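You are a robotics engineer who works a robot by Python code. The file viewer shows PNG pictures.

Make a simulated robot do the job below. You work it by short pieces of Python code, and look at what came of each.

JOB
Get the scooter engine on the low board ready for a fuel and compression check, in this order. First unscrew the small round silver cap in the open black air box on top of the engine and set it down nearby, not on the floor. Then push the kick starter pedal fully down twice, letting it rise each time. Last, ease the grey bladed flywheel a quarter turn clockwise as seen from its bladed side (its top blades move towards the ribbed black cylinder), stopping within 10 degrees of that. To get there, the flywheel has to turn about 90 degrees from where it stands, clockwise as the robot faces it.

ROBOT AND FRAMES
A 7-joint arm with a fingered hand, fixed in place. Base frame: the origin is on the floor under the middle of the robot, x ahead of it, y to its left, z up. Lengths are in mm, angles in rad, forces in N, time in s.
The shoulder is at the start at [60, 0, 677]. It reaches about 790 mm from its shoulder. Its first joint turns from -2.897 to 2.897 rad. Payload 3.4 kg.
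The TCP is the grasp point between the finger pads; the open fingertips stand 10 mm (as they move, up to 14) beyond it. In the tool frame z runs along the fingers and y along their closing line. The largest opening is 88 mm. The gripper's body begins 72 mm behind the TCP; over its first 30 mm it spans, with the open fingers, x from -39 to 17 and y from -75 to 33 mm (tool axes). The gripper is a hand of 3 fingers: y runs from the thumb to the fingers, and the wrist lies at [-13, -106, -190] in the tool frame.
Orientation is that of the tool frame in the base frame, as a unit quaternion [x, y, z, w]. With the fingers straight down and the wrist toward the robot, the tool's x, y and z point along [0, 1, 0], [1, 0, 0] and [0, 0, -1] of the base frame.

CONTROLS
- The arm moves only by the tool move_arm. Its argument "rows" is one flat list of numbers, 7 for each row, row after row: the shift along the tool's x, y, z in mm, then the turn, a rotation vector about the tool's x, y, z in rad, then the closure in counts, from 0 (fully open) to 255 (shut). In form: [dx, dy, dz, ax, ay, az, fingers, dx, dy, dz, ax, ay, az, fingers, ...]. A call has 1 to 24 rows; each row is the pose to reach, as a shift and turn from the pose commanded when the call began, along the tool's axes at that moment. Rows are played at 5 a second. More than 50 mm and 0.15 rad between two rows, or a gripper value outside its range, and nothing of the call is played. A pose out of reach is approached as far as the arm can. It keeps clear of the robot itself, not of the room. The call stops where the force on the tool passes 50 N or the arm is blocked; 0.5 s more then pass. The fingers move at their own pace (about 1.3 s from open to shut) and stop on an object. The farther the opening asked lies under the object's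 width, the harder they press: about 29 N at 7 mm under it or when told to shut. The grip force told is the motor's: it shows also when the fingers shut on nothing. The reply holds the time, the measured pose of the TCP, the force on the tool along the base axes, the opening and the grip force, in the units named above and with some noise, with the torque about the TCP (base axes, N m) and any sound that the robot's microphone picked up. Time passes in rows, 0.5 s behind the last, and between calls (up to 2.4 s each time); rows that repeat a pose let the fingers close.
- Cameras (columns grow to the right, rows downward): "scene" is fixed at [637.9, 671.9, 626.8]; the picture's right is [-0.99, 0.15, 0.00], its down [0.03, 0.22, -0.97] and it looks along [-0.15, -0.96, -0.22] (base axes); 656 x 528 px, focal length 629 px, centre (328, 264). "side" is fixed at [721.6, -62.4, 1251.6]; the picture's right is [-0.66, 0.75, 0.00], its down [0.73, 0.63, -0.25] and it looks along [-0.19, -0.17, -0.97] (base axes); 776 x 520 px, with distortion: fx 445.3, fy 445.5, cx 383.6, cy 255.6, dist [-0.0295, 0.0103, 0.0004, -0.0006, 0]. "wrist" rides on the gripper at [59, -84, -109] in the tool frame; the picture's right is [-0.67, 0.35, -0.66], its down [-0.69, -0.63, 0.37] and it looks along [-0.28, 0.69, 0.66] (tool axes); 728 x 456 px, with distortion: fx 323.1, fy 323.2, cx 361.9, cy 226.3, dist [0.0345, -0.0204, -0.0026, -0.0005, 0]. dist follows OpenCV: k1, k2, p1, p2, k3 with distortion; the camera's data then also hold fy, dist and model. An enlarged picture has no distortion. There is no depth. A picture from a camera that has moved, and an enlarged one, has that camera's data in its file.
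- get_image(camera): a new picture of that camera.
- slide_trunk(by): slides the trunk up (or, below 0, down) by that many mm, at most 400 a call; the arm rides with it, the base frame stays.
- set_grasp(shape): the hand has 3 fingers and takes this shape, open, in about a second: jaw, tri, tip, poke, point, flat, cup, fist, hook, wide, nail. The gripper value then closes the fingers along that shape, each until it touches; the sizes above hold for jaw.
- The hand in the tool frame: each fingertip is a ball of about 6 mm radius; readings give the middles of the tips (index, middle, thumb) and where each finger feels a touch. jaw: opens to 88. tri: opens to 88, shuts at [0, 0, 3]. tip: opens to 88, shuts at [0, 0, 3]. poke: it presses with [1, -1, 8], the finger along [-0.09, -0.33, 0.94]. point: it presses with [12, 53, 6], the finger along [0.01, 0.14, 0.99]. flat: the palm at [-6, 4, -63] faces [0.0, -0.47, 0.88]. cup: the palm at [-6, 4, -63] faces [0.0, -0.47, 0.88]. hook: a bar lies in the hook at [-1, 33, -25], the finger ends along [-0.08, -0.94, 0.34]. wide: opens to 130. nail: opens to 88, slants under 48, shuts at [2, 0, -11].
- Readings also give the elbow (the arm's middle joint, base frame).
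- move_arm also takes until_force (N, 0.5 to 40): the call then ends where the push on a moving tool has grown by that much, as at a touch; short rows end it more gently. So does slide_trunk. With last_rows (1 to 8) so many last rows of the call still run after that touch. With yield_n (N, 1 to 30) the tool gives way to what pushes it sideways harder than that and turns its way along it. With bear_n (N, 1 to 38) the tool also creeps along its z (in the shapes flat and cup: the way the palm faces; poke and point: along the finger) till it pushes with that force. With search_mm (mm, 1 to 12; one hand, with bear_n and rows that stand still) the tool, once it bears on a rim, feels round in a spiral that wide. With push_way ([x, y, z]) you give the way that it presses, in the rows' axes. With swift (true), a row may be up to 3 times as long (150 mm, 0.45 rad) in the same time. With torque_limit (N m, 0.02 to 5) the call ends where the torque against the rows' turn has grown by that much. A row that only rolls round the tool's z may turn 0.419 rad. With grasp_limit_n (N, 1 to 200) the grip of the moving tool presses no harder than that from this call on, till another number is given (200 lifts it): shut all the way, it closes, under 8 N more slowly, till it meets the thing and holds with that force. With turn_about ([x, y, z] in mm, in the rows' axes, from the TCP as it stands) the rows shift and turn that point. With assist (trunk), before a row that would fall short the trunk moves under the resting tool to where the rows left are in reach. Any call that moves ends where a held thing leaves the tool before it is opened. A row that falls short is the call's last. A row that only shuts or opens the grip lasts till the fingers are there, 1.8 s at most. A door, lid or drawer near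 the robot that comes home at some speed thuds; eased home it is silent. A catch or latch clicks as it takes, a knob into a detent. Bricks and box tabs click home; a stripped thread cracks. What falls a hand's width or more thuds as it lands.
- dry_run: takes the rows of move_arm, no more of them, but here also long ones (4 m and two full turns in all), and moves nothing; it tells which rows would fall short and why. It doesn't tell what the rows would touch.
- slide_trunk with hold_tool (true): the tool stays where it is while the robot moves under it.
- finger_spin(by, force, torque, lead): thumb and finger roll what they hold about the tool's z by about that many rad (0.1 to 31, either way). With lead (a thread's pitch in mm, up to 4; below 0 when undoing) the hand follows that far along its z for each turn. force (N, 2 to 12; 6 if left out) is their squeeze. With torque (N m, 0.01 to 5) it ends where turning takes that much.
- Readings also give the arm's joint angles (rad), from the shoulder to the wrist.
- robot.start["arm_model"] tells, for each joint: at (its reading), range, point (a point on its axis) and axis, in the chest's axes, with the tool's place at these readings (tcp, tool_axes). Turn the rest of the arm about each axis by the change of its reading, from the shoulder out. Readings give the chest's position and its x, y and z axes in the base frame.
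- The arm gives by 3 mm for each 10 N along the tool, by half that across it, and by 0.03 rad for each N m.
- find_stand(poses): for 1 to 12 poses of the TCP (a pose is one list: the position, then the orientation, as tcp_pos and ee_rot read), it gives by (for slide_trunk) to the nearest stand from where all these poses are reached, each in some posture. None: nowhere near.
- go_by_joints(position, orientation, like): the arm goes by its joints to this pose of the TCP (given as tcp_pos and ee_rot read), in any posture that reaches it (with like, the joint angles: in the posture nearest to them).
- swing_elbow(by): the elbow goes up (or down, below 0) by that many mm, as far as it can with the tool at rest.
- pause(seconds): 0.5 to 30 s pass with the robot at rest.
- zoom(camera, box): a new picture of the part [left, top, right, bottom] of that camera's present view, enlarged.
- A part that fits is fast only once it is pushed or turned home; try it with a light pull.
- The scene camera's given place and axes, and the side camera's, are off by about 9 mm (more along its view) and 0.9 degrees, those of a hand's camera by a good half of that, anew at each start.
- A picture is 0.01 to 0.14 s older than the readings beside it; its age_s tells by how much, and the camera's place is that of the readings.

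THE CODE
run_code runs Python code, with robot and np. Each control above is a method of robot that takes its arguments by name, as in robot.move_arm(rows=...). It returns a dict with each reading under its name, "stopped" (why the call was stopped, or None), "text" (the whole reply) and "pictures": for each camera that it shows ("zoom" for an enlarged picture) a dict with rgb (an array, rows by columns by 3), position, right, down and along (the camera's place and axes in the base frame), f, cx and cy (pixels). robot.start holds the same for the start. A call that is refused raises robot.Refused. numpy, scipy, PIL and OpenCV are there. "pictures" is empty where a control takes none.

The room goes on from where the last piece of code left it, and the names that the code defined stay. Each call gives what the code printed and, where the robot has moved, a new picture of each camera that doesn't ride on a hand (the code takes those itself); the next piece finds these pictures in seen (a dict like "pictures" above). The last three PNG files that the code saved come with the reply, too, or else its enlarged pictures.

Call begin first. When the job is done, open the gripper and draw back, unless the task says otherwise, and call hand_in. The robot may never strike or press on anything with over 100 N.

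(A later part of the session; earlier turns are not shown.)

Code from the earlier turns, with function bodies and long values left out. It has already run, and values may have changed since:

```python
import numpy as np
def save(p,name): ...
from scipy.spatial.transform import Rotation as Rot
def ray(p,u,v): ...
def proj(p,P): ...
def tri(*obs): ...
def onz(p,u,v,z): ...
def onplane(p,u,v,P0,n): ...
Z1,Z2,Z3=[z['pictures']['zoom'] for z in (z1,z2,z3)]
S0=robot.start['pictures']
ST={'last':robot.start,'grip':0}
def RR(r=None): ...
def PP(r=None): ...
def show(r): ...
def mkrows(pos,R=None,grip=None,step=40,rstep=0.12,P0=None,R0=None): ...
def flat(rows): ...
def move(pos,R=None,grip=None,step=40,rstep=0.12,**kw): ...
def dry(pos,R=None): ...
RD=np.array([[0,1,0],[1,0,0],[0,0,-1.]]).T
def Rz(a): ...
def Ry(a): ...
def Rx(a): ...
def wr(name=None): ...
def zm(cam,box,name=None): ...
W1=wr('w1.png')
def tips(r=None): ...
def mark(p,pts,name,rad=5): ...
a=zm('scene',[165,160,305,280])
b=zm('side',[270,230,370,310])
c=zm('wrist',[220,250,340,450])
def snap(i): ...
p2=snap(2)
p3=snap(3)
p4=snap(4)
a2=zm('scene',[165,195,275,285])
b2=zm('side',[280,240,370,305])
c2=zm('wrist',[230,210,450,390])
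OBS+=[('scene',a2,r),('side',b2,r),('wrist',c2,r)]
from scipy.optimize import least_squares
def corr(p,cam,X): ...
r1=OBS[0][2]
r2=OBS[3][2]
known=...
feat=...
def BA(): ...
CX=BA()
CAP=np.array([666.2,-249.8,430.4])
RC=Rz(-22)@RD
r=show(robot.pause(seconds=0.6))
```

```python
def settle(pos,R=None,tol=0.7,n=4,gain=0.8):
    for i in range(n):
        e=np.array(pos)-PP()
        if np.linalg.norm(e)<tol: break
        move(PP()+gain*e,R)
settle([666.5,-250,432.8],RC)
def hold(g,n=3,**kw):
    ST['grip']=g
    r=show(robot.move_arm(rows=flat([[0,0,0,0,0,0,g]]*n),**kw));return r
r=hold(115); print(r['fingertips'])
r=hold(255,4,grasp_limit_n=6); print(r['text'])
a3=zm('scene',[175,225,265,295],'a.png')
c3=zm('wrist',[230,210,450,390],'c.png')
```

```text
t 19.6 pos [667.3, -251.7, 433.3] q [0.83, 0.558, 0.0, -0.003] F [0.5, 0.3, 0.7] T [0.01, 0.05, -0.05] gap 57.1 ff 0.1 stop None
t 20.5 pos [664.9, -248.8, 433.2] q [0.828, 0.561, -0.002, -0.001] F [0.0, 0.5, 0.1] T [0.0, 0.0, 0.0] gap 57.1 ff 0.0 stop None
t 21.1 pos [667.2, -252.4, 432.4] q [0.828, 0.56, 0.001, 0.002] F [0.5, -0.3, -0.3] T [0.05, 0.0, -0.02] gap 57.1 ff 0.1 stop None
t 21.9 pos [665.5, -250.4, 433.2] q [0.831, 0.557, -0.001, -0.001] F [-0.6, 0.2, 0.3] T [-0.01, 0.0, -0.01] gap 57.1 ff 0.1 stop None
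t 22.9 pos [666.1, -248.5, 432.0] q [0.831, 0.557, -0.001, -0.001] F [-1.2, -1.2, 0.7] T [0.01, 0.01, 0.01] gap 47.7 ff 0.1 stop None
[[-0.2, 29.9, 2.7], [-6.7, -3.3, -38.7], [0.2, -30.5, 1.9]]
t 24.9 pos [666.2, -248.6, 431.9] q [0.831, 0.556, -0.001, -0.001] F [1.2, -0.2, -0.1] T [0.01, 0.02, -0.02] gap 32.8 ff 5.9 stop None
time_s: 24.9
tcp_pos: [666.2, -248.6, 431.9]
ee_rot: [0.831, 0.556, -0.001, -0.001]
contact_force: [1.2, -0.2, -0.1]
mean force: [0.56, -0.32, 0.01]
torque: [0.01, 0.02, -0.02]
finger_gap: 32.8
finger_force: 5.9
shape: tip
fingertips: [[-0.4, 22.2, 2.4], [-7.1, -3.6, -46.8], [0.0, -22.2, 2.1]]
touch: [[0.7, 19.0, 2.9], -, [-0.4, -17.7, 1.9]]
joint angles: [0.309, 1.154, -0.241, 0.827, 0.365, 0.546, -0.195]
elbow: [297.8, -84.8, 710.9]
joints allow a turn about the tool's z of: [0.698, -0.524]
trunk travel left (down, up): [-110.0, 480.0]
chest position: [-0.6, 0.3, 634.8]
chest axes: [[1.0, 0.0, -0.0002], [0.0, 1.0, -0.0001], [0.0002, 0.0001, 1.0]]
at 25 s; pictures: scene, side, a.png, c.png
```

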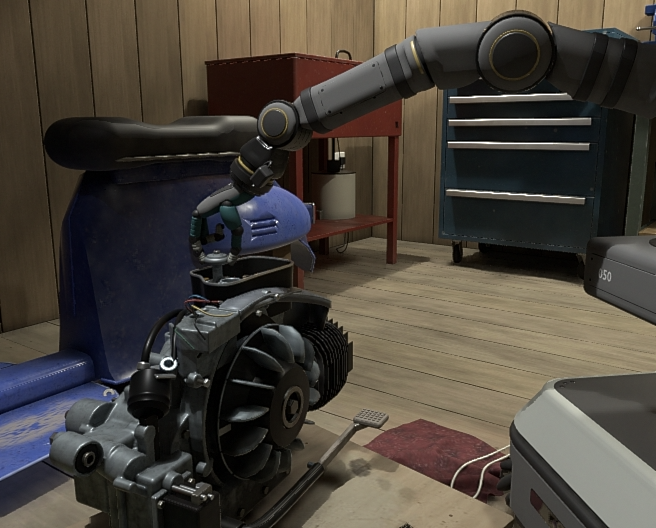

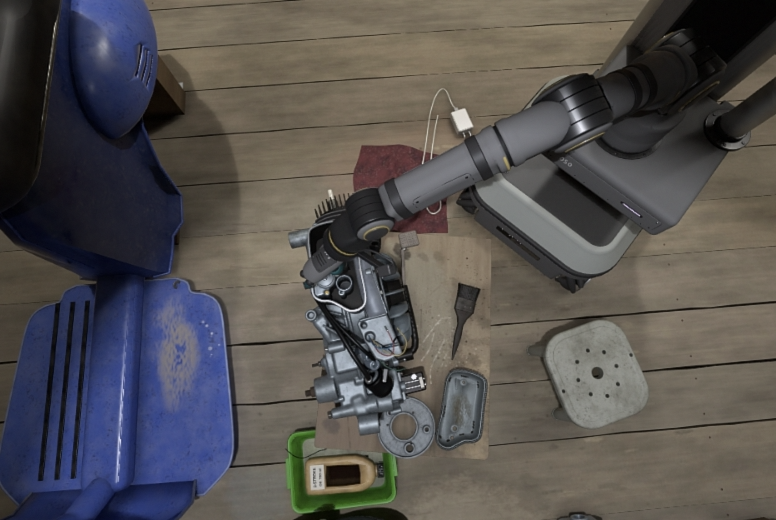

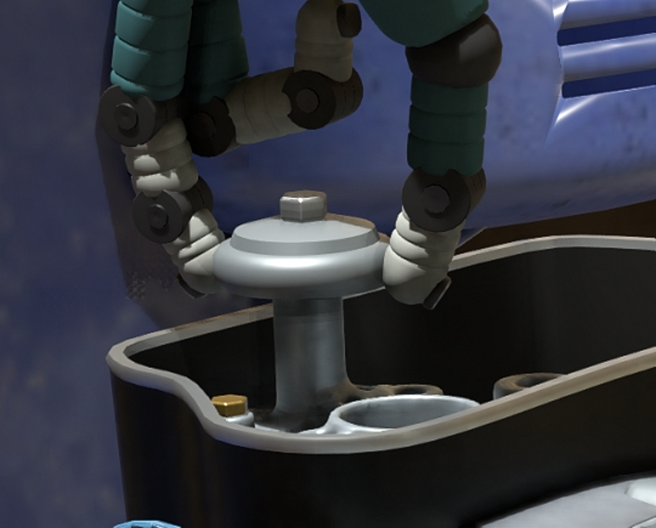

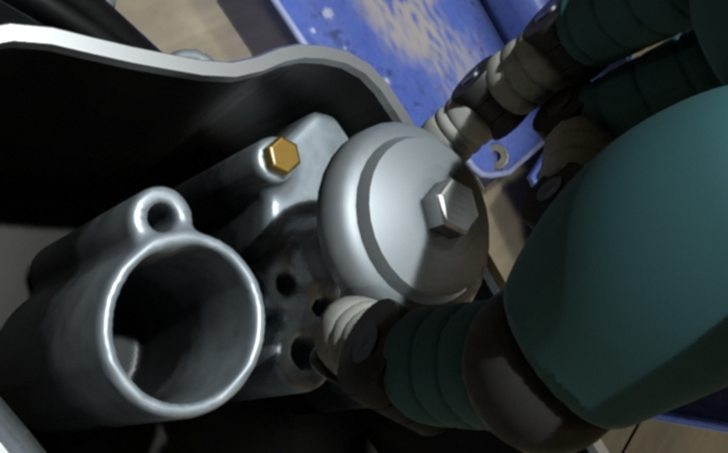

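```python
r=robot.finger_spin(by=-0.5,force=9,lead=-1.5); show(r); print(r['text'])
a4=zm('scene',[175,225,265,295],'a.png')
c4=zm('wrist',[230,210,450,390],'c.png')
```

```text
t 36.5 pos [666.2, -249.0, 432.3] q [0.787, 0.617, -0.002, -0.002] F [-0.4, -0.8, -0.2] T [0.01, -0.01, -0.02] gap 41.5 ff 0.0 stop None
time_s: 36.5
tcp_pos: [666.2, -249.0, 432.3]
ee_rot: [0.787, 0.617, -0.002, -0.002]
contact_force: [-0.4, -0.8, -0.2]
mean force: [0.33, 0.61, -0.14]
torque: [0.01, -0.01, -0.02]
finger_gap: 41.5
finger_force: 0.0
shape: tip
fingertips: [[0.0, 27.3, 4.0], [-7.5, -3.1, -40.0], [-0.1, -27.0, 3.1]]
joint angles: [0.394, 1.171, -0.113, 0.777, 0.37, 0.586, -0.41]
elbow: [291.5, -99.1, 707.7]
trunk travel left (down, up): [-108.0, 482.0]
chest position: [-0.6, 0.3, 634.8]
chest axes: [[1.0, 0.0, -0.0001], [0.0, 1.0, -0.0001], [0.0001, 0.0001, 1.0]]
fingers rolled: -0.506
strokes: 1
at 37 s; pictures: scene, side, a.png, c.png
```

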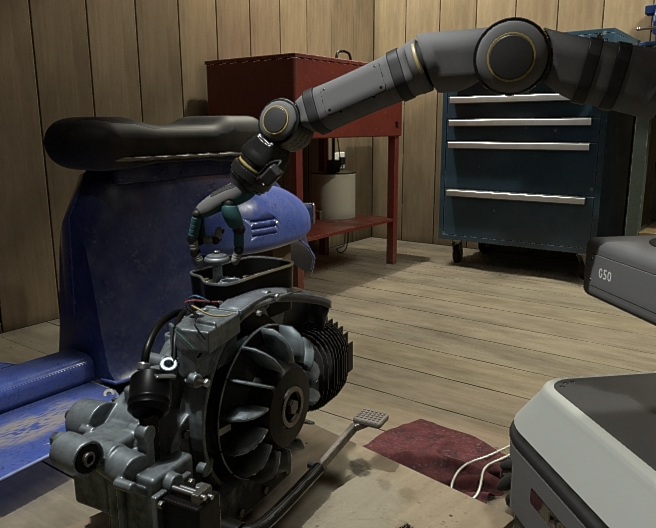

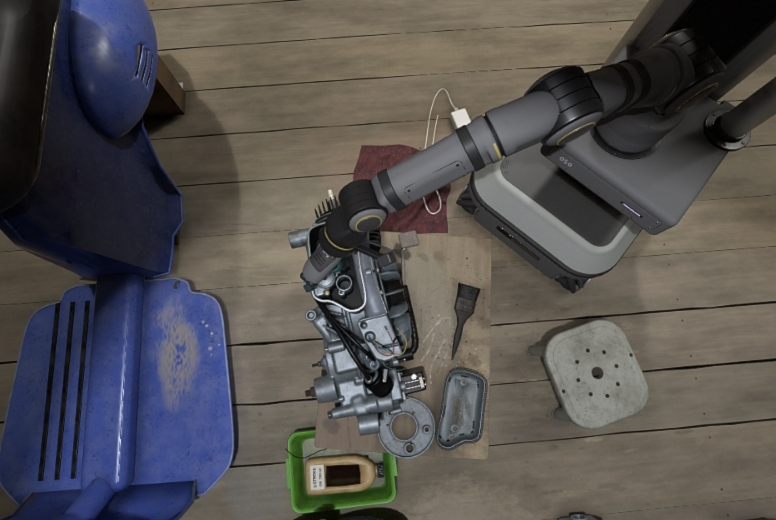

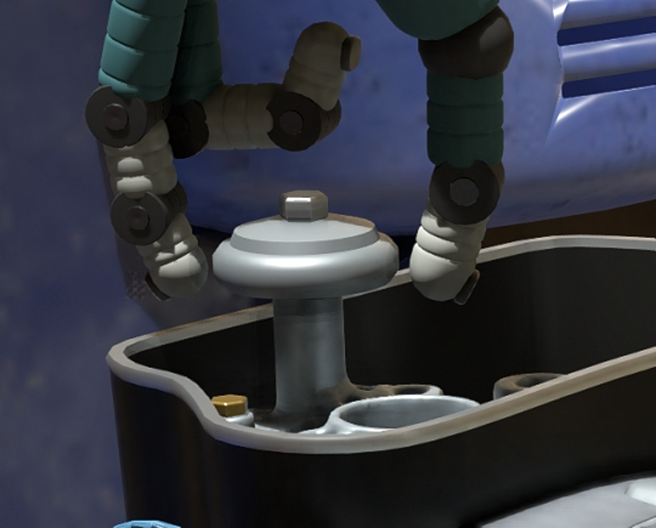

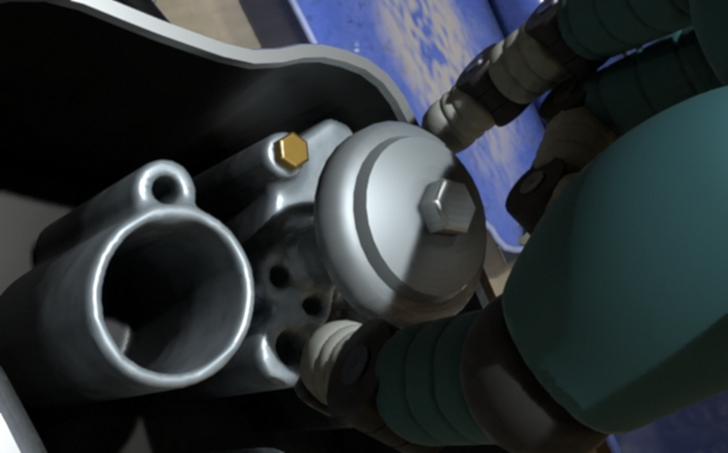

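```python
r=robot.finger_spin(by=-3.14,force=9,lead=-1.5); show(r); print(r['text'])
a5=zm('scene',[175,225,265,295],'a.png')
c5=zm('wrist',[230,210,450,390],'c.png')
```

```text
t 93.3 pos [666.7, -250.5, 434.1] q [0.789, 0.615, -0.001, -0.005] F [0.5, -1.0, -0.1] T [0.01, -0.01, -0.01] gap 40.0 ff 0.0 stop None
time_s: 93.3
tcp_pos: [666.7, -250.5, 434.1]
ee_rot: [0.789, 0.615, -0.001, -0.005]
contact_force: [0.5, -1.0, -0.1]
mean force: [0.01, -0.08, -0.56]
torque: [0.01, -0.01, -0.01]
finger_gap: 40.0
finger_force: 0.0
shape: tip
fingertips: [[0.5, 25.8, 2.9], [-7.5, -3.1, -40.0], [-0.1, -27.0, 3.1]]
joint angles: [0.422, 1.176, -0.049, 0.761, 0.286, 0.593, -0.367]
elbow: [289.9, -107.0, 701.8]
trunk travel left (down, up): [-108.0, 482.0]
chest position: [-0.6, 0.3, 634.8]
chest axes: [[1.0, 0.0, -0.0001], [0.0, 1.0, -0.0001], [0.0001, 0.0001, 1.0]]
fingers rolled: -3.142
strokes: 6
at 93 s; pictures: scene, side, a.png, c.png
```

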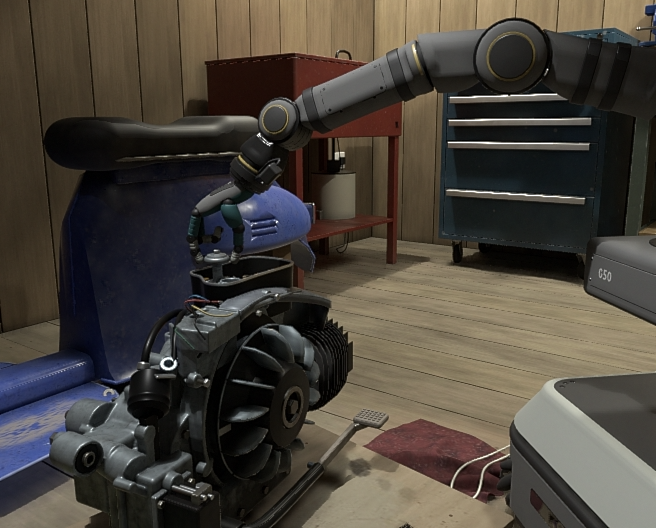

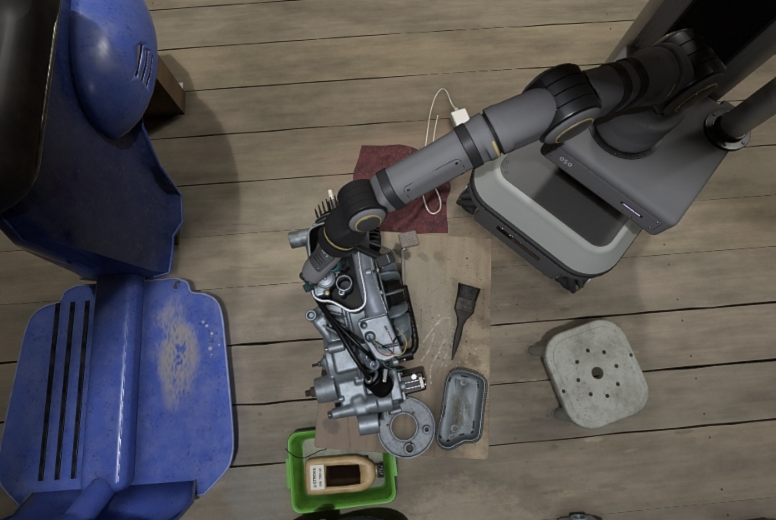

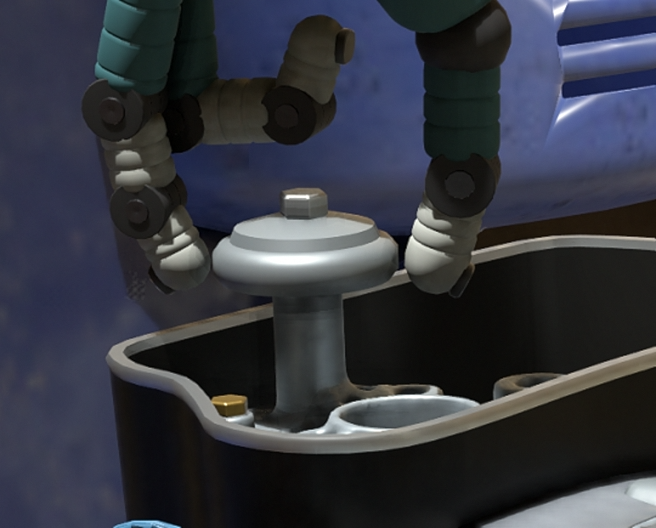

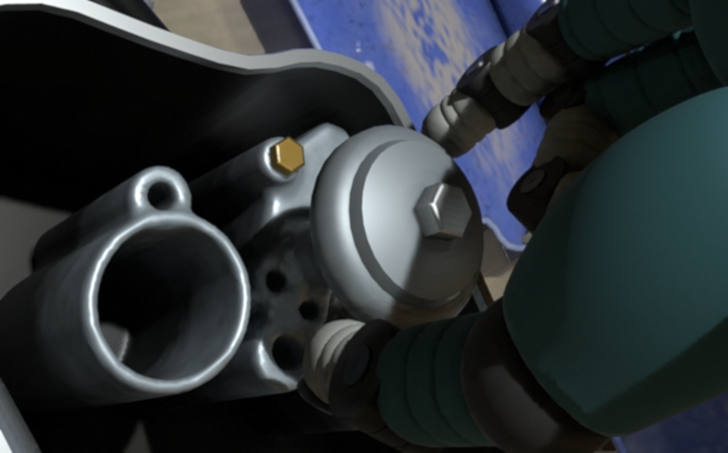

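```python
import time; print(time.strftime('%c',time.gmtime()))
r=robot.finger_spin(by=-6.28,force=9,lead=-1.2); show(r); print(r['text'])
a5=zm('scene',[175,225,265,295],'a.png')
c5=zm('wrist',[230,210,450,390],'c.png')
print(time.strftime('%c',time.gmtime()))
```

```text
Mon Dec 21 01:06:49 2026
t 161.0 pos [667.3, -249.6, 434.3] q [0.79, 0.613, 0.001, -0.002] F [0.1, 1.0, -0.2] T [0.0, 0.01, -0.02] gap 42.9 ff 0.1 stop None
time_s: 161.0
tcp_pos: [667.3, -249.6, 434.3]
ee_rot: [0.79, 0.613, 0.001, -0.002]
contact_force: [0.1, 1.0, -0.2]
mean force: [0.02, -0.07, -0.48]
torque: [0.0, 0.01, -0.02]
finger_gap: 42.9
finger_force: 0.1
shape: tip
fingertips: [[0.1, 27.9, 3.9], [-8.1, -1.7, -40.0], [0.0, -29.5, 3.7]]
joint angles: [0.436, 1.169, -0.012, 0.771, 0.229, 0.578, -0.337]
elbow: [289.2, -108.7, 702.0]
trunk travel left (down, up): [-108.0, 482.0]
chest position: [-0.6, 0.3, 634.8]
chest axes: [[1.0, 0.0, -0.0001], [0.0, 1.0, -0.0001], [0.0001, 0.0001, 1.0]]
fingers rolled: -3.665
strokes: 7
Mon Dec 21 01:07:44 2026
at 161 s; pictures: scene, side, a.png, c.png
```

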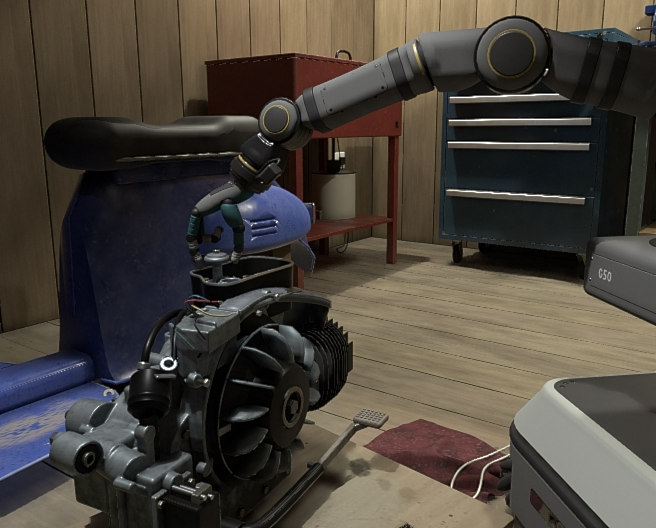

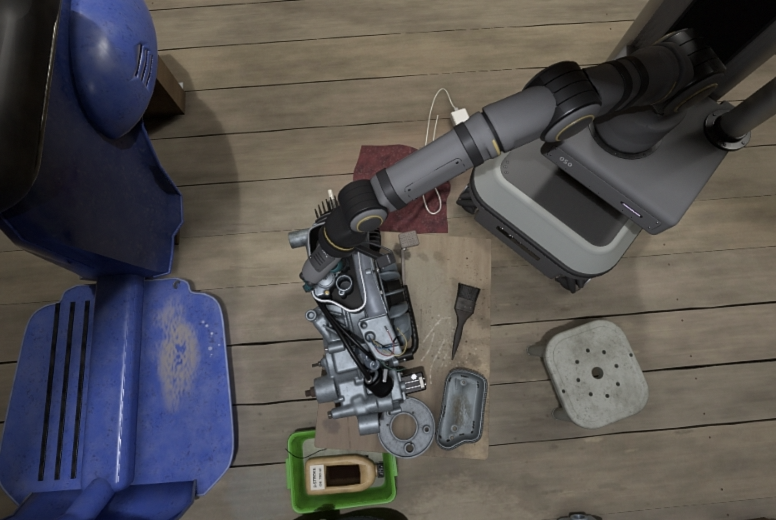

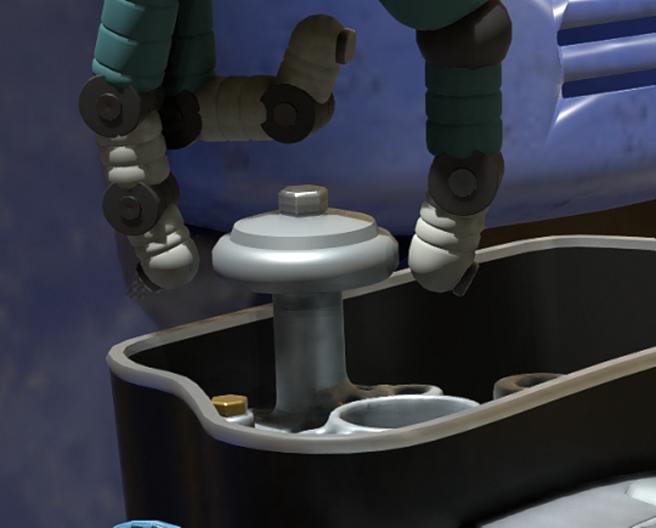

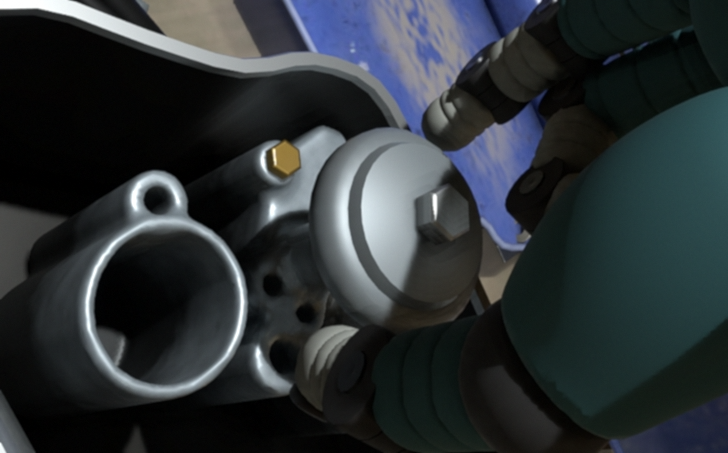

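```python
r=robot.finger_spin(by=-3.6,force=9,lead=-1.1); show(r); print(r['text'])
a5=zm('scene',[175,225,265,295],'a.png')
c5=zm('wrist',[230,210,450,390],'c.png')
```

```text
t 205.2 pos [667.5, -249.4, 439.7] q [0.793, 0.609, -0.006, -0.004] F [-0.1, -0.2, -0.2] T [-0.04, -0.02, -0.01] gap 30.6 ff 8.7 stop it has come off its thread and is still held
time_s: 205.2
tcp_pos: [667.5, -249.4, 439.7]
ee_rot: [0.793, 0.609, -0.006, -0.004]
contact_force: [-0.1, -0.2, -0.2]
torque: [-0.04, -0.02, -0.01]
finger_gap: 30.6
finger_force: 8.7
shape: tip
fingertips: [[-1.0, 19.9, 2.7], [-7.0, -2.6, -49.0], [0.1, -22.8, 1.9]]
touch: [[0.3, 17.7, 3.7], -, [0.1, -18.8, 1.7]]
joint angles: [0.431, 1.162, -0.01, 0.763, 0.194, 0.6, -0.298]
elbow: [287.9, -107.7, 709.0]
trunk travel left (down, up): [-108.0, 482.0]
chest position: [-0.6, 0.3, 634.8]
chest axes: [[1.0, 0.0, -0.0002], [0.0, 1.0, 0.0], [0.0002, 0.0, 1.0]]
fingers rolled: -2.618
strokes: 5
stopped: it has come off its thread and is still held
at 205 s; pictures: scene, side, a.png, c.png
```

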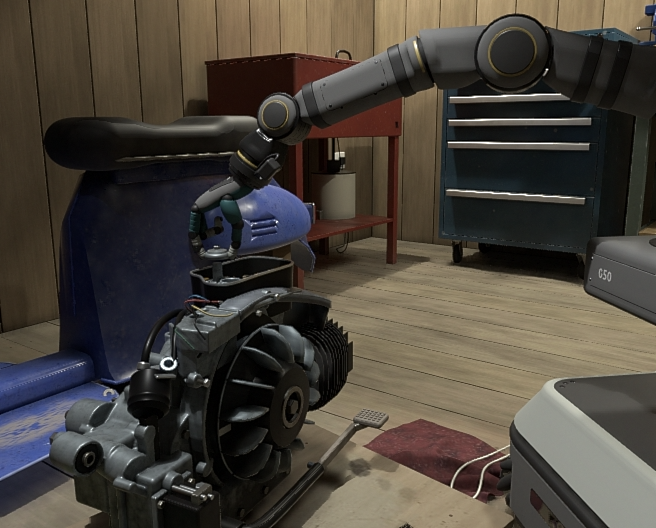

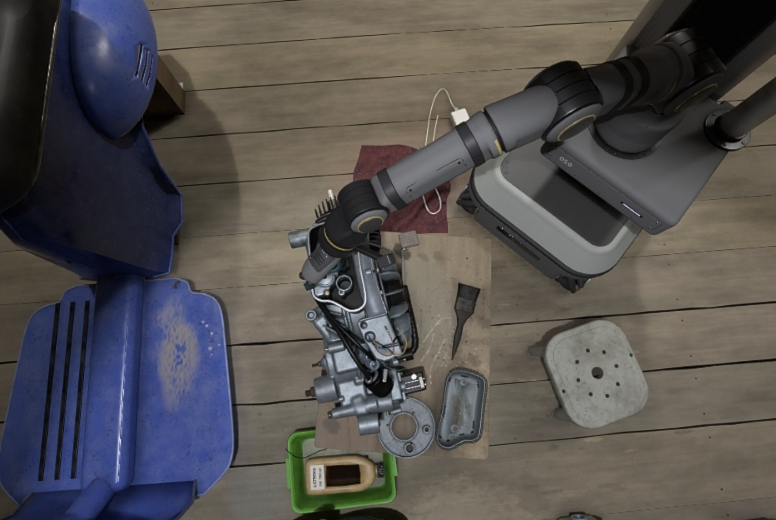

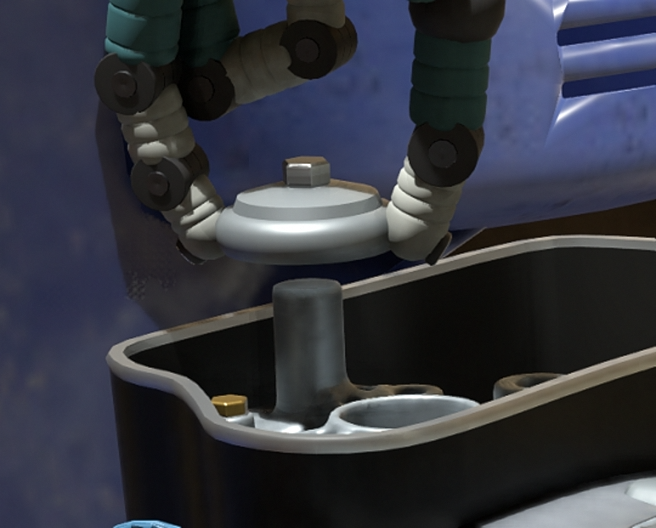

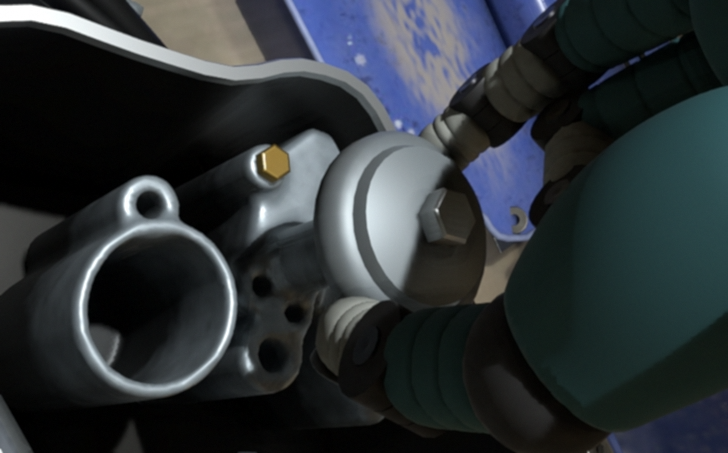

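```python
ST['grip']=255
r=move(PP()+[0,0,60],None,step=10,grasp_limit_n=9); print(r['fingertips'],r.get('touch'))
C=lambda p,cam: corr(p,cam,CX)
sd=C(S0['side'],'side'); sc=C(S0['scene'],'scene'); w0=C(S0['wrist'],'wrist')
print('brush handle end',tri((sd,453,359),(w0,79,126)))
print('stain',tri((C(Z1,'side'),735,254),(C(Z3,'scene'),594,437)))
print('stain2',tri((sd,447,250),(w0,78,299)))
for n,uv in dict(c1=(491,238),c2=(487,459),c3=(315,446),brush=(465,300),free=(440,290),free2=(478,345),lid=(462,408),stool=(597,373)).items():
    print(n,onz(sd,*uv,30),onz(sd,*uv,60))
e=zm('scene',[330,400,530,528],'a.png')
f=zm('side',[380,220,520,380],'b.png')
```

```text
t 207.1 pos [667.3, -249.5, 498.2] q [0.793, 0.609, -0.006, -0.004] F [0.1, 0.1, 0.0] T [0.01, -0.05, 0.0] gap 30.6 ff 9.2 stop None
[[-1.0, 19.9, 2.7], [-7.0, -2.6, -49.0], [0.1, -22.8, 1.9]] [[0.5, 17.3, 3.3], None, [-0.6, -18.7, 2.1]]
brush handle end (array([587.159,  55.214, 103.082]), [2.5, 2.5])
stain (array([381.487, -77.927, 144.718]), [10.7, 10.7])
stain2 (array([ 373.008, -148.068,   81.823]), [16.0, 16.0])
c1 [241.313 -62.455  30.   ] [253.142 -62.486  60.   ]
c2 [715.766 287.111  30.   ] [715.934 278.488  60.   ]
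c3 [977.926 -67.335  30.   ] [971.651 -67.246  60.   ]
brush [431.023  -8.83   30.   ] [438.19  -10.179  60.   ]
free [454.389 -78.964  30.   ] [460.981 -78.589  60.   ]
free2 [504.381  93.553  30.   ] [509.744  89.687  60.   ]
lid [659.789 161.145  30.   ] [661.333 155.618  60.   ]
stool [354.701 382.62   30.   ] [363.743 371.65   60.   ]
at 207 s; pictures: scene, side, a.png, b.png
```

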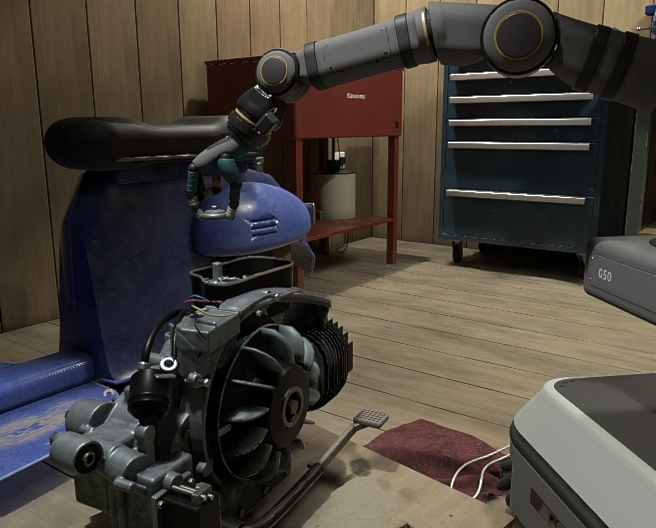

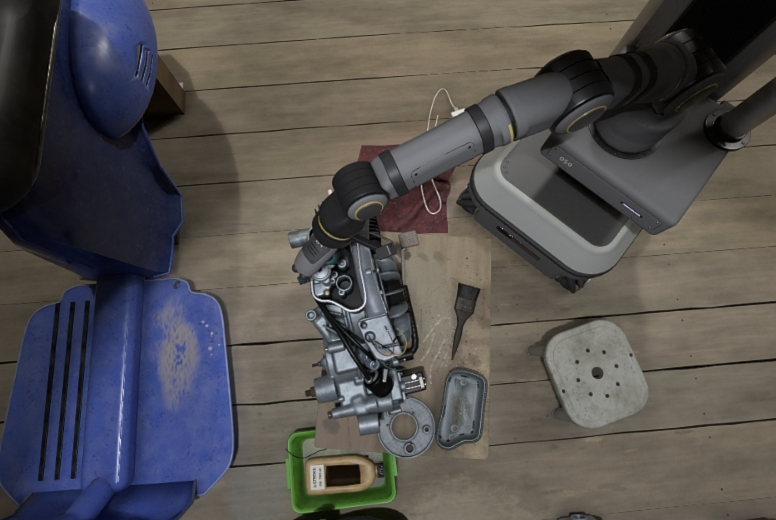

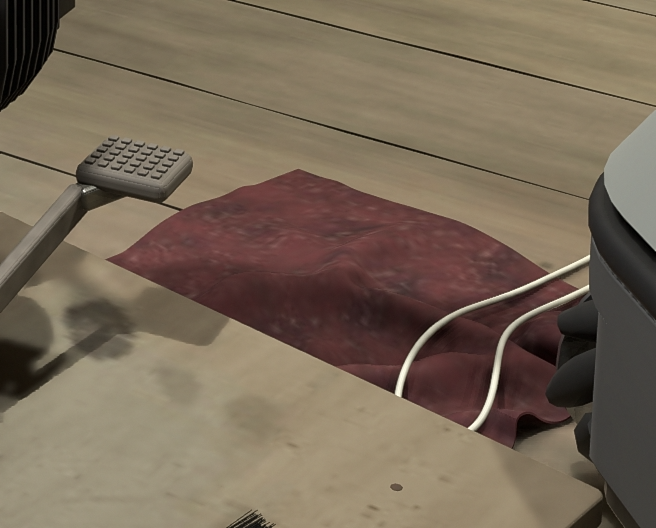

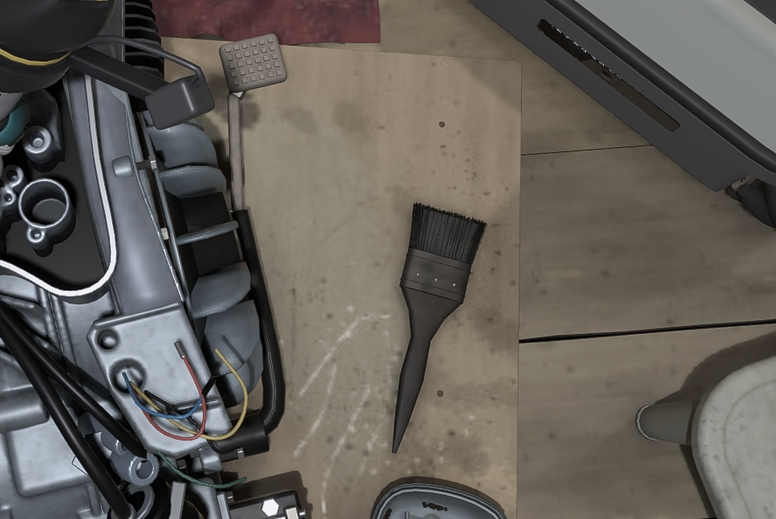

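```python
ec=C(e,'scene');fc=C(f,'side')
print('nail',tri((ec,397,487),(fc,442,124)))
print('corner',tri((ec,600,492),(fc,520,62)))
print('bristle',tri((ec,252,511),(fc,415,204)))
zb=95
for n,uv in dict(nail2=(440,393),brushL=(402,285),brushH=(400,380),brushE=(395,453),brR=(486,223),lidtop=(430,478),edge=(518,300),spotA=(345,260),spotB=(345,380),spotC=(380,140),spotD=(468,400),base1=(470,0),base2=(720,192)).items():
    print(n,onz(fc,*uv,zb))
for uv in [(240,212),(258,300),(273,380),(268,425),(240,445)]: print('lever',onz(fc,*uv,135))
for P,yaw in [([520,-25,105],0),([520,-25,105],20),([520,-25,105],-20),([400,-85,105],-30),([400,-85,105],30)]:
    print(P,yaw,dry(P,Rz(yaw)@RD)[:420])
```

```text
nail (array([353.121, -77.3  ,  92.112]), [0.3, 0.3])
corner (array([268.834, -60.779,  92.669]), [0.3, 0.3])
bristle (array([423.974, -52.601, 104.879]), [0.4, 0.4])
nail2 [528.235  56.516  95.   ]
brushL [480.75  -19.427  95.   ]
brushH [540.915  26.222  95.   ]
brushE [587.613  58.255  95.   ]
brR [396.473   1.03   95.   ]
lidtop [584.692  90.762  95.   ]
edge [429.413  58.779  95.   ]
spotA [494.936 -66.971  95.   ]
spotB [569.325  -6.835  95.   ]
spotC [ 398.528 -107.746   95.   ]
spotD [518.1   76.65  95.  ]
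base1 [ 253.509 -126.008   95.   ]
base2 [250.907 130.786  95.   ]
lever [ 527.151 -153.402  135.   ]
lever [571.056 -98.376 135.   ]
lever [610.517 -50.561 135.   ]
lever [638.893 -31.962 135.   ]
lever [664.067 -38.571 135.   ]
[520, -25, 105] 0 every row is in reach
fingertips at the last pose, as now bent (base frame): [[541.0, -25.0, 104.0], [518.0, -31.0, 156.0], [498.0, -24.0, 105.0]]
[520, -25, 105] 20 every row is in reach
fingertips at the last pose, as now bent (base frame): [[540.0, -18.0, 104.0], [520.0, -32.0, 156.0], [499.0, -32.0, 105.0]]
[520, -25, 105] -20 every row is in reach
fingertips at the last pose, as now bent (base frame): [[539.0, -32.0, 104.0], [515.0, -30.0, 156.0], [499.0, -17.0, 105.0]]
[400, -85, 105] -30 every row is in reach
fingertips at the last pose, as now bent (base frame): [[418.0, -95.0, 104.0], [395.0, -89.0, 156.0], [381.0, -73.0, 105.0]]
[400, -85, 105] 30 every row is in reach
fingertips at the last pose, as now bent (base frame): [[419.0, -75.0, 104.0], [402.0, -92.0, 156.0], [381.0, -96.0, 105.0]]
at 207 s; pictures: scene, side
```

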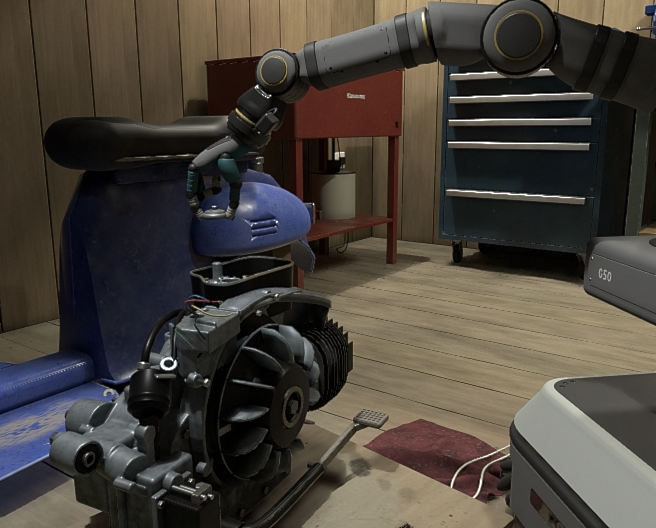

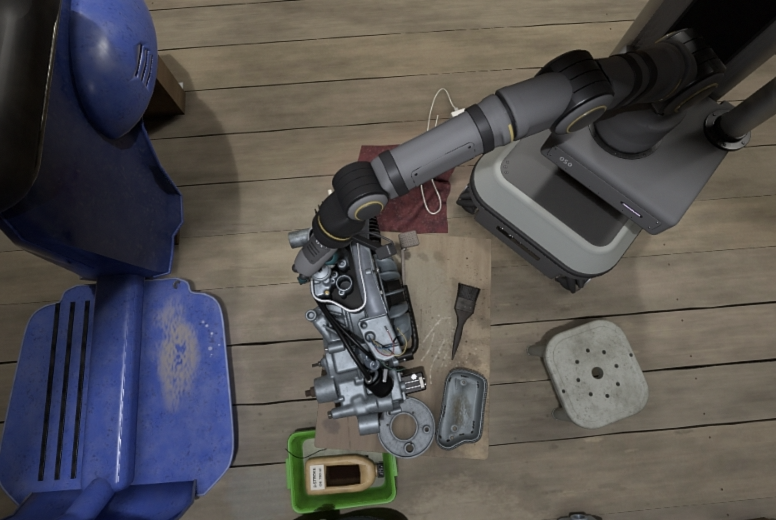

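```python
print('hub',tri((C(Z3,'scene'),315,271),(w0,182,170)))
RP=Rz(10)@RD
r=move([490,-45,500],Rz(-5)@RD,step=25)
r=move([490,-45,330],RP,step=25)
print(r['fingertips'],r.get('touch'),r['joint angles'])
p5=wr('w.png')
```

```text
hub (array([ 567.004, -130.694,  245.593]), [1.0, 1.0])
t 209.9 pos [489.1, -46.9, 501.5] q [0.738, 0.675, 0.002, 0.0] F [0.1, -0.7, 0.3] T [0.01, 0.01, 0.02] gap 30.3 ff 8.9 stop None
t 212.0 pos [491.2, -43.1, 329.2] q [0.642, 0.767, -0.001, -0.001] F [0.8, -0.4, -0.5] T [0.04, 0.04, -0.02] gap 30.3 ff 9.4 stop None
[[-1.0, 19.9, 2.7], [-7.0, -2.6, -49.0], [0.1, -22.8, 1.9]] [[0.3, 17.2, 2.6], None, [-0.3, -19.5, 2.1]] [0.693, 0.838, 0.49, 2.051, -0.003, -0.229, -0.621]
at 212 s; pictures: scene, side, w.png
```

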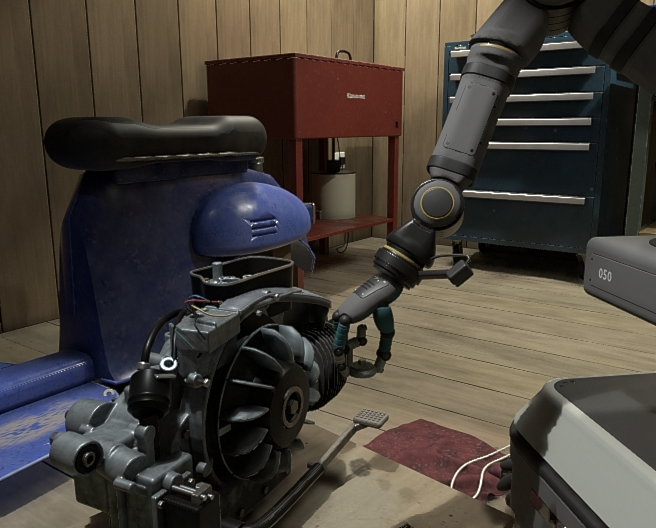

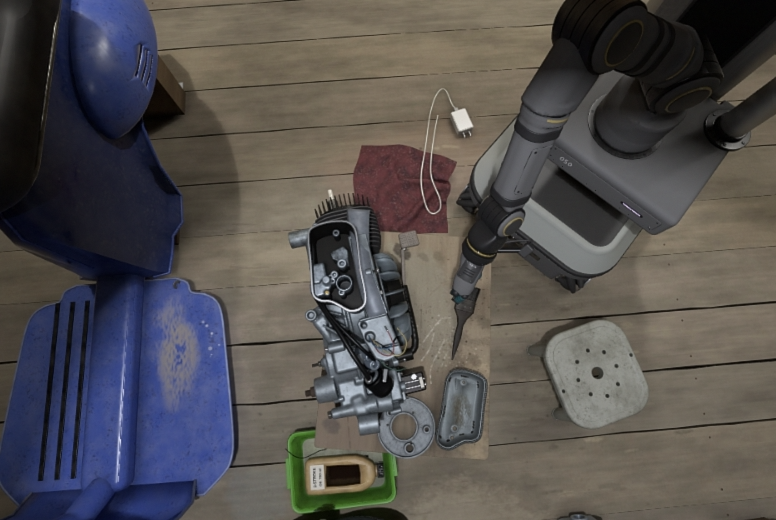

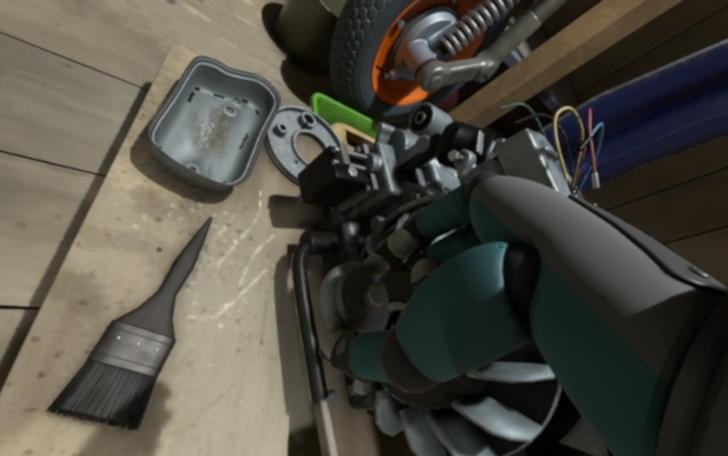

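```python
g=zm('scene',[325,330,405,395],'a.png')
print(dry([505,-58,100],RP))
r=move([503,-56,200],RP,step=25)
r=move([505,-58,125],RP,step=15,until_force=5)
print(r['fingertips'],r.get('touch'),r['joint angles'])
p6=wr('w.png')
g=zm('scene',[300,430,420,528],'b.png')
```

```text
every row is in reach
fingertips at the last pose, as now bent (base frame): [[525.0, -56.0, 99.0], [503.0, -66.0, 150.0], [482.0, -62.0, 99.0]]
t 213.7 pos [501.8, -57.5, 200.7] q [0.642, 0.766, 0.0, 0.001] F [0.3, -0.3, -0.3] T [-0.01, -0.01, 0.0] gap 29.4 ff 9.0 stop None
t 217.2 pos [505.7, -56.1, 126.6] q [0.642, 0.766, 0.0, 0.001] F [-0.5, -0.2, -0.7] T [-0.01, 0.01, -0.02] gap 29.8 ff 9.2 stop None
[[-1.0, 19.9, 2.7], [-7.2, -2.3, -50.8], [0.1, -22.9, 1.9]] [[0.4, 16.9, 3.0], None, [0.3, -18.9, 1.4]] [0.668, 1.607, 0.438, 1.438, -0.243, -0.323, -0.709]
at 217 s; pictures: scene, side, a.png, w.png, b.png
```

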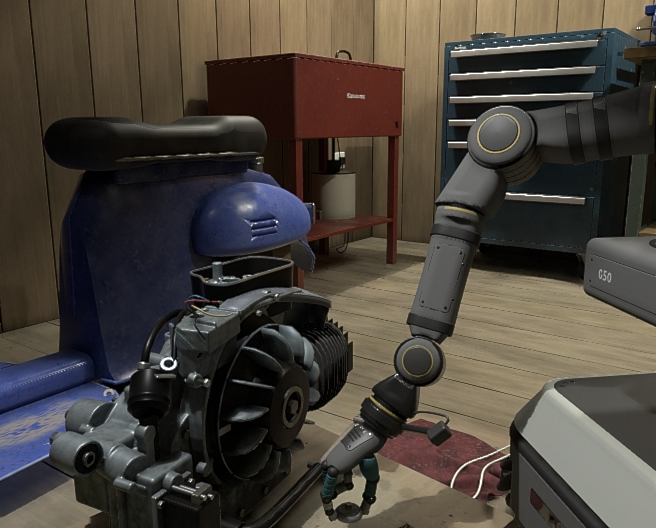

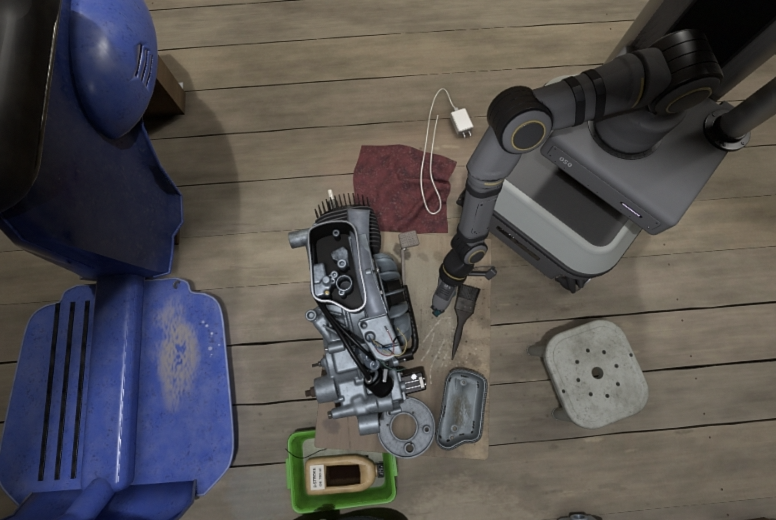

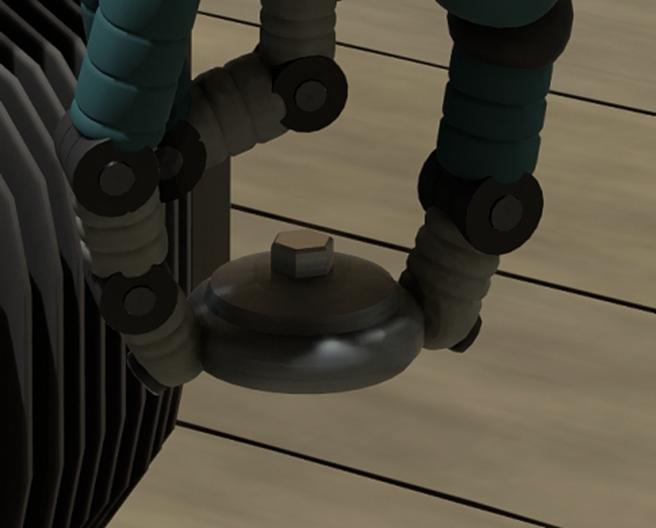

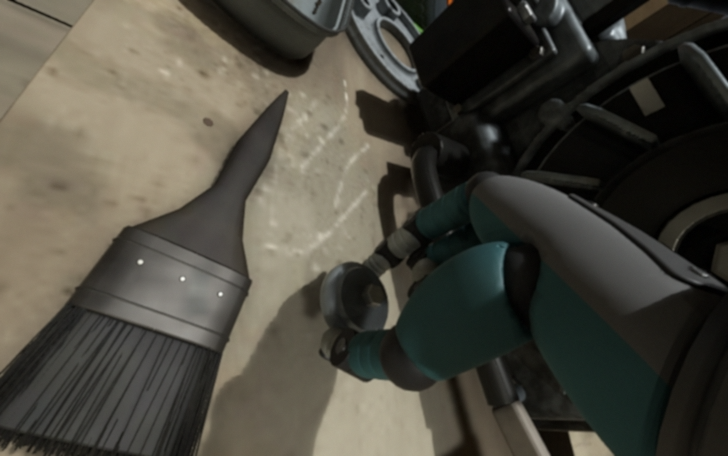

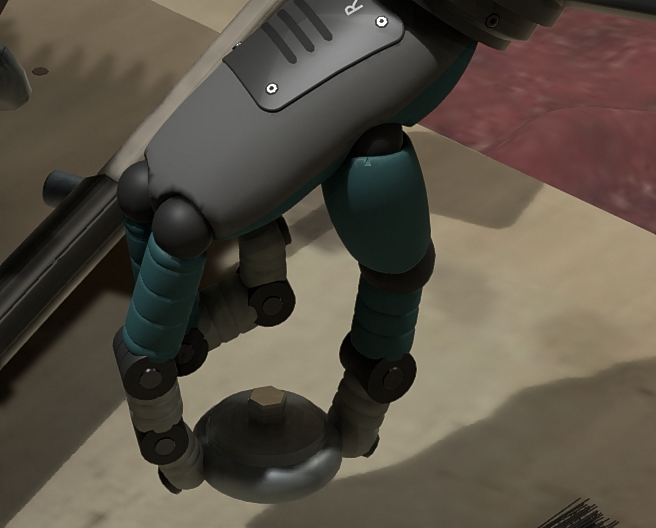

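```python
r=move(PP()+[0,0,-16],RP,step=4,until_force=2.5)
if not r['stopped']:
    r=move(PP()+[0,0,-18],RP,step=1.2,until_force=2.5)
r=show(robot.pause(seconds=0.6));print(r['text'])
p7=zm('wrist',[280,220,440,400],'w.png')
```

```text
t 218.7 pos [504.8, -56.9, 110.2] q [0.645, 0.765, 0.001, 0.0] F [-0.2, 0.2, -0.7] T [0.0, -0.04, 0.05] gap 29.8 ff 9.1 stop None
t 221.6 pos [506.5, -56.7, 99.2] q [0.642, 0.767, 0.001, 0.0] F [-0.3, -0.6, 0.9] T [-0.01, -0.05, -0.03] gap 30.4 ff 9.2 stop stopped in row 12: the force on the tool changed by as much as was asked; the commanded pose now lies on the row's line, as far along as the tool got
t 222.2 pos [506.5, -56.7, 99.2] q [0.642, 0.767, 0.001, 0.0] F [-0.3, 0.2, 0.7] T [0.03, -0.01, 0.0] gap 30.2 ff 9.4 stop None
time_s: 222.2
tcp_pos: [506.5, -56.7, 99.2]
ee_rot: [0.642, 0.767, 0.001, 0.0]
contact_force: [-0.3, 0.2, 0.7]
mean force: [0.06, 0.12, 1.23]
torque: [0.03, -0.01, 0.0]
finger_gap: 30.2
finger_force: 9.4
shape: tip
fingertips: [[-1.0, 19.9, 2.7], [-7.2, -2.3, -50.8], [0.1, -22.9, 1.9]]
touch: [[-0.1, 17.2, 4.3], -, [0.3, -19.0, 3.3]]
joint angles: [0.661, 1.714, 0.45, 1.319, -0.29, -0.3, -0.7]
elbow: [268.3, -143.2, 564.3]
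trunk travel left (down, up): [-107.0, 483.0]
chest position: [0.3, -0.3, 633.5]
chest axes: [[1.0, 0.0, 0.0002], [0.0, 1.0, -0.0002], [-0.0002, 0.0002, 1.0]]
at 222 s; pictures: scene, side, w.png
```

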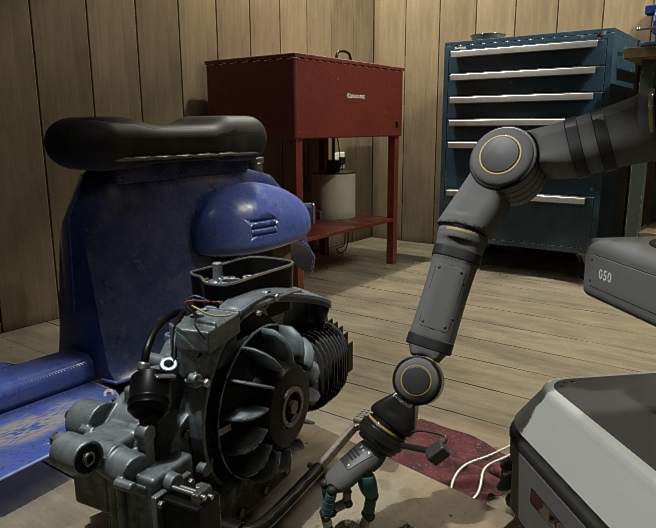

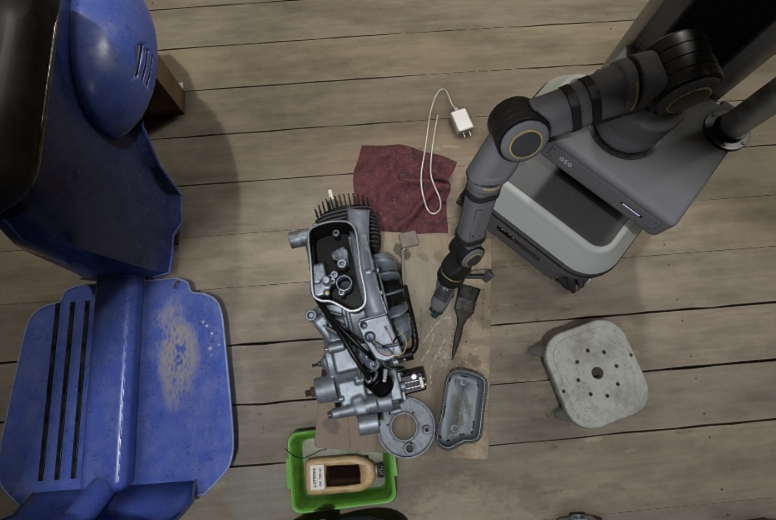

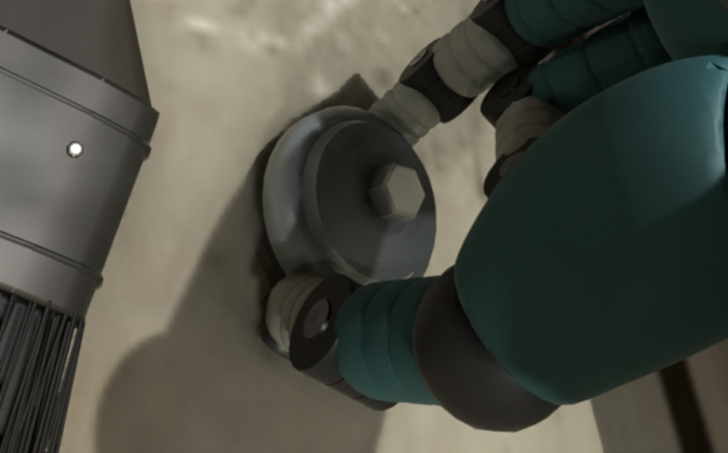

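```python
rows=[[0,0,0,0,0,0,g] for g in (165,155,145,135,125,115,105,100,100)]
r=show(robot.move_arm(rows=flat(rows)));ST['grip']=100
r=move(PP()+[0,0,30],RP,step=8)
p7=zm('wrist',[230,220,440,420],'w.png')
r=move([490,-50,260],RP,step=25)
g=zm('side',[400,260,490,350],'b.png')
```

```text
t 224.5 pos [505.9, -57.3, 99.7] q [0.642, 0.767, 0.0, 0.0] F [-0.1, -0.2, 0.7] T [-0.02, -0.01, 0.0] gap 53.3 ff 0.0 stop None
t 225.9 pos [507.7, -58.7, 130.9] q [0.642, 0.767, 0.001, 0.0] F [-0.4, -0.3, 0.2] T [0.05, -0.01, -0.01] gap 53.7 ff 0.1 stop None
t 227.7 pos [488.8, -48.0, 259.3] q [0.644, 0.765, -0.001, 0.0] F [-0.8, -0.3, -1.0] T [0.05, -0.02, 0.0] gap 53.7 ff 0.1 stop None
at 228 s; pictures: scene, side, w.png, b.png
```

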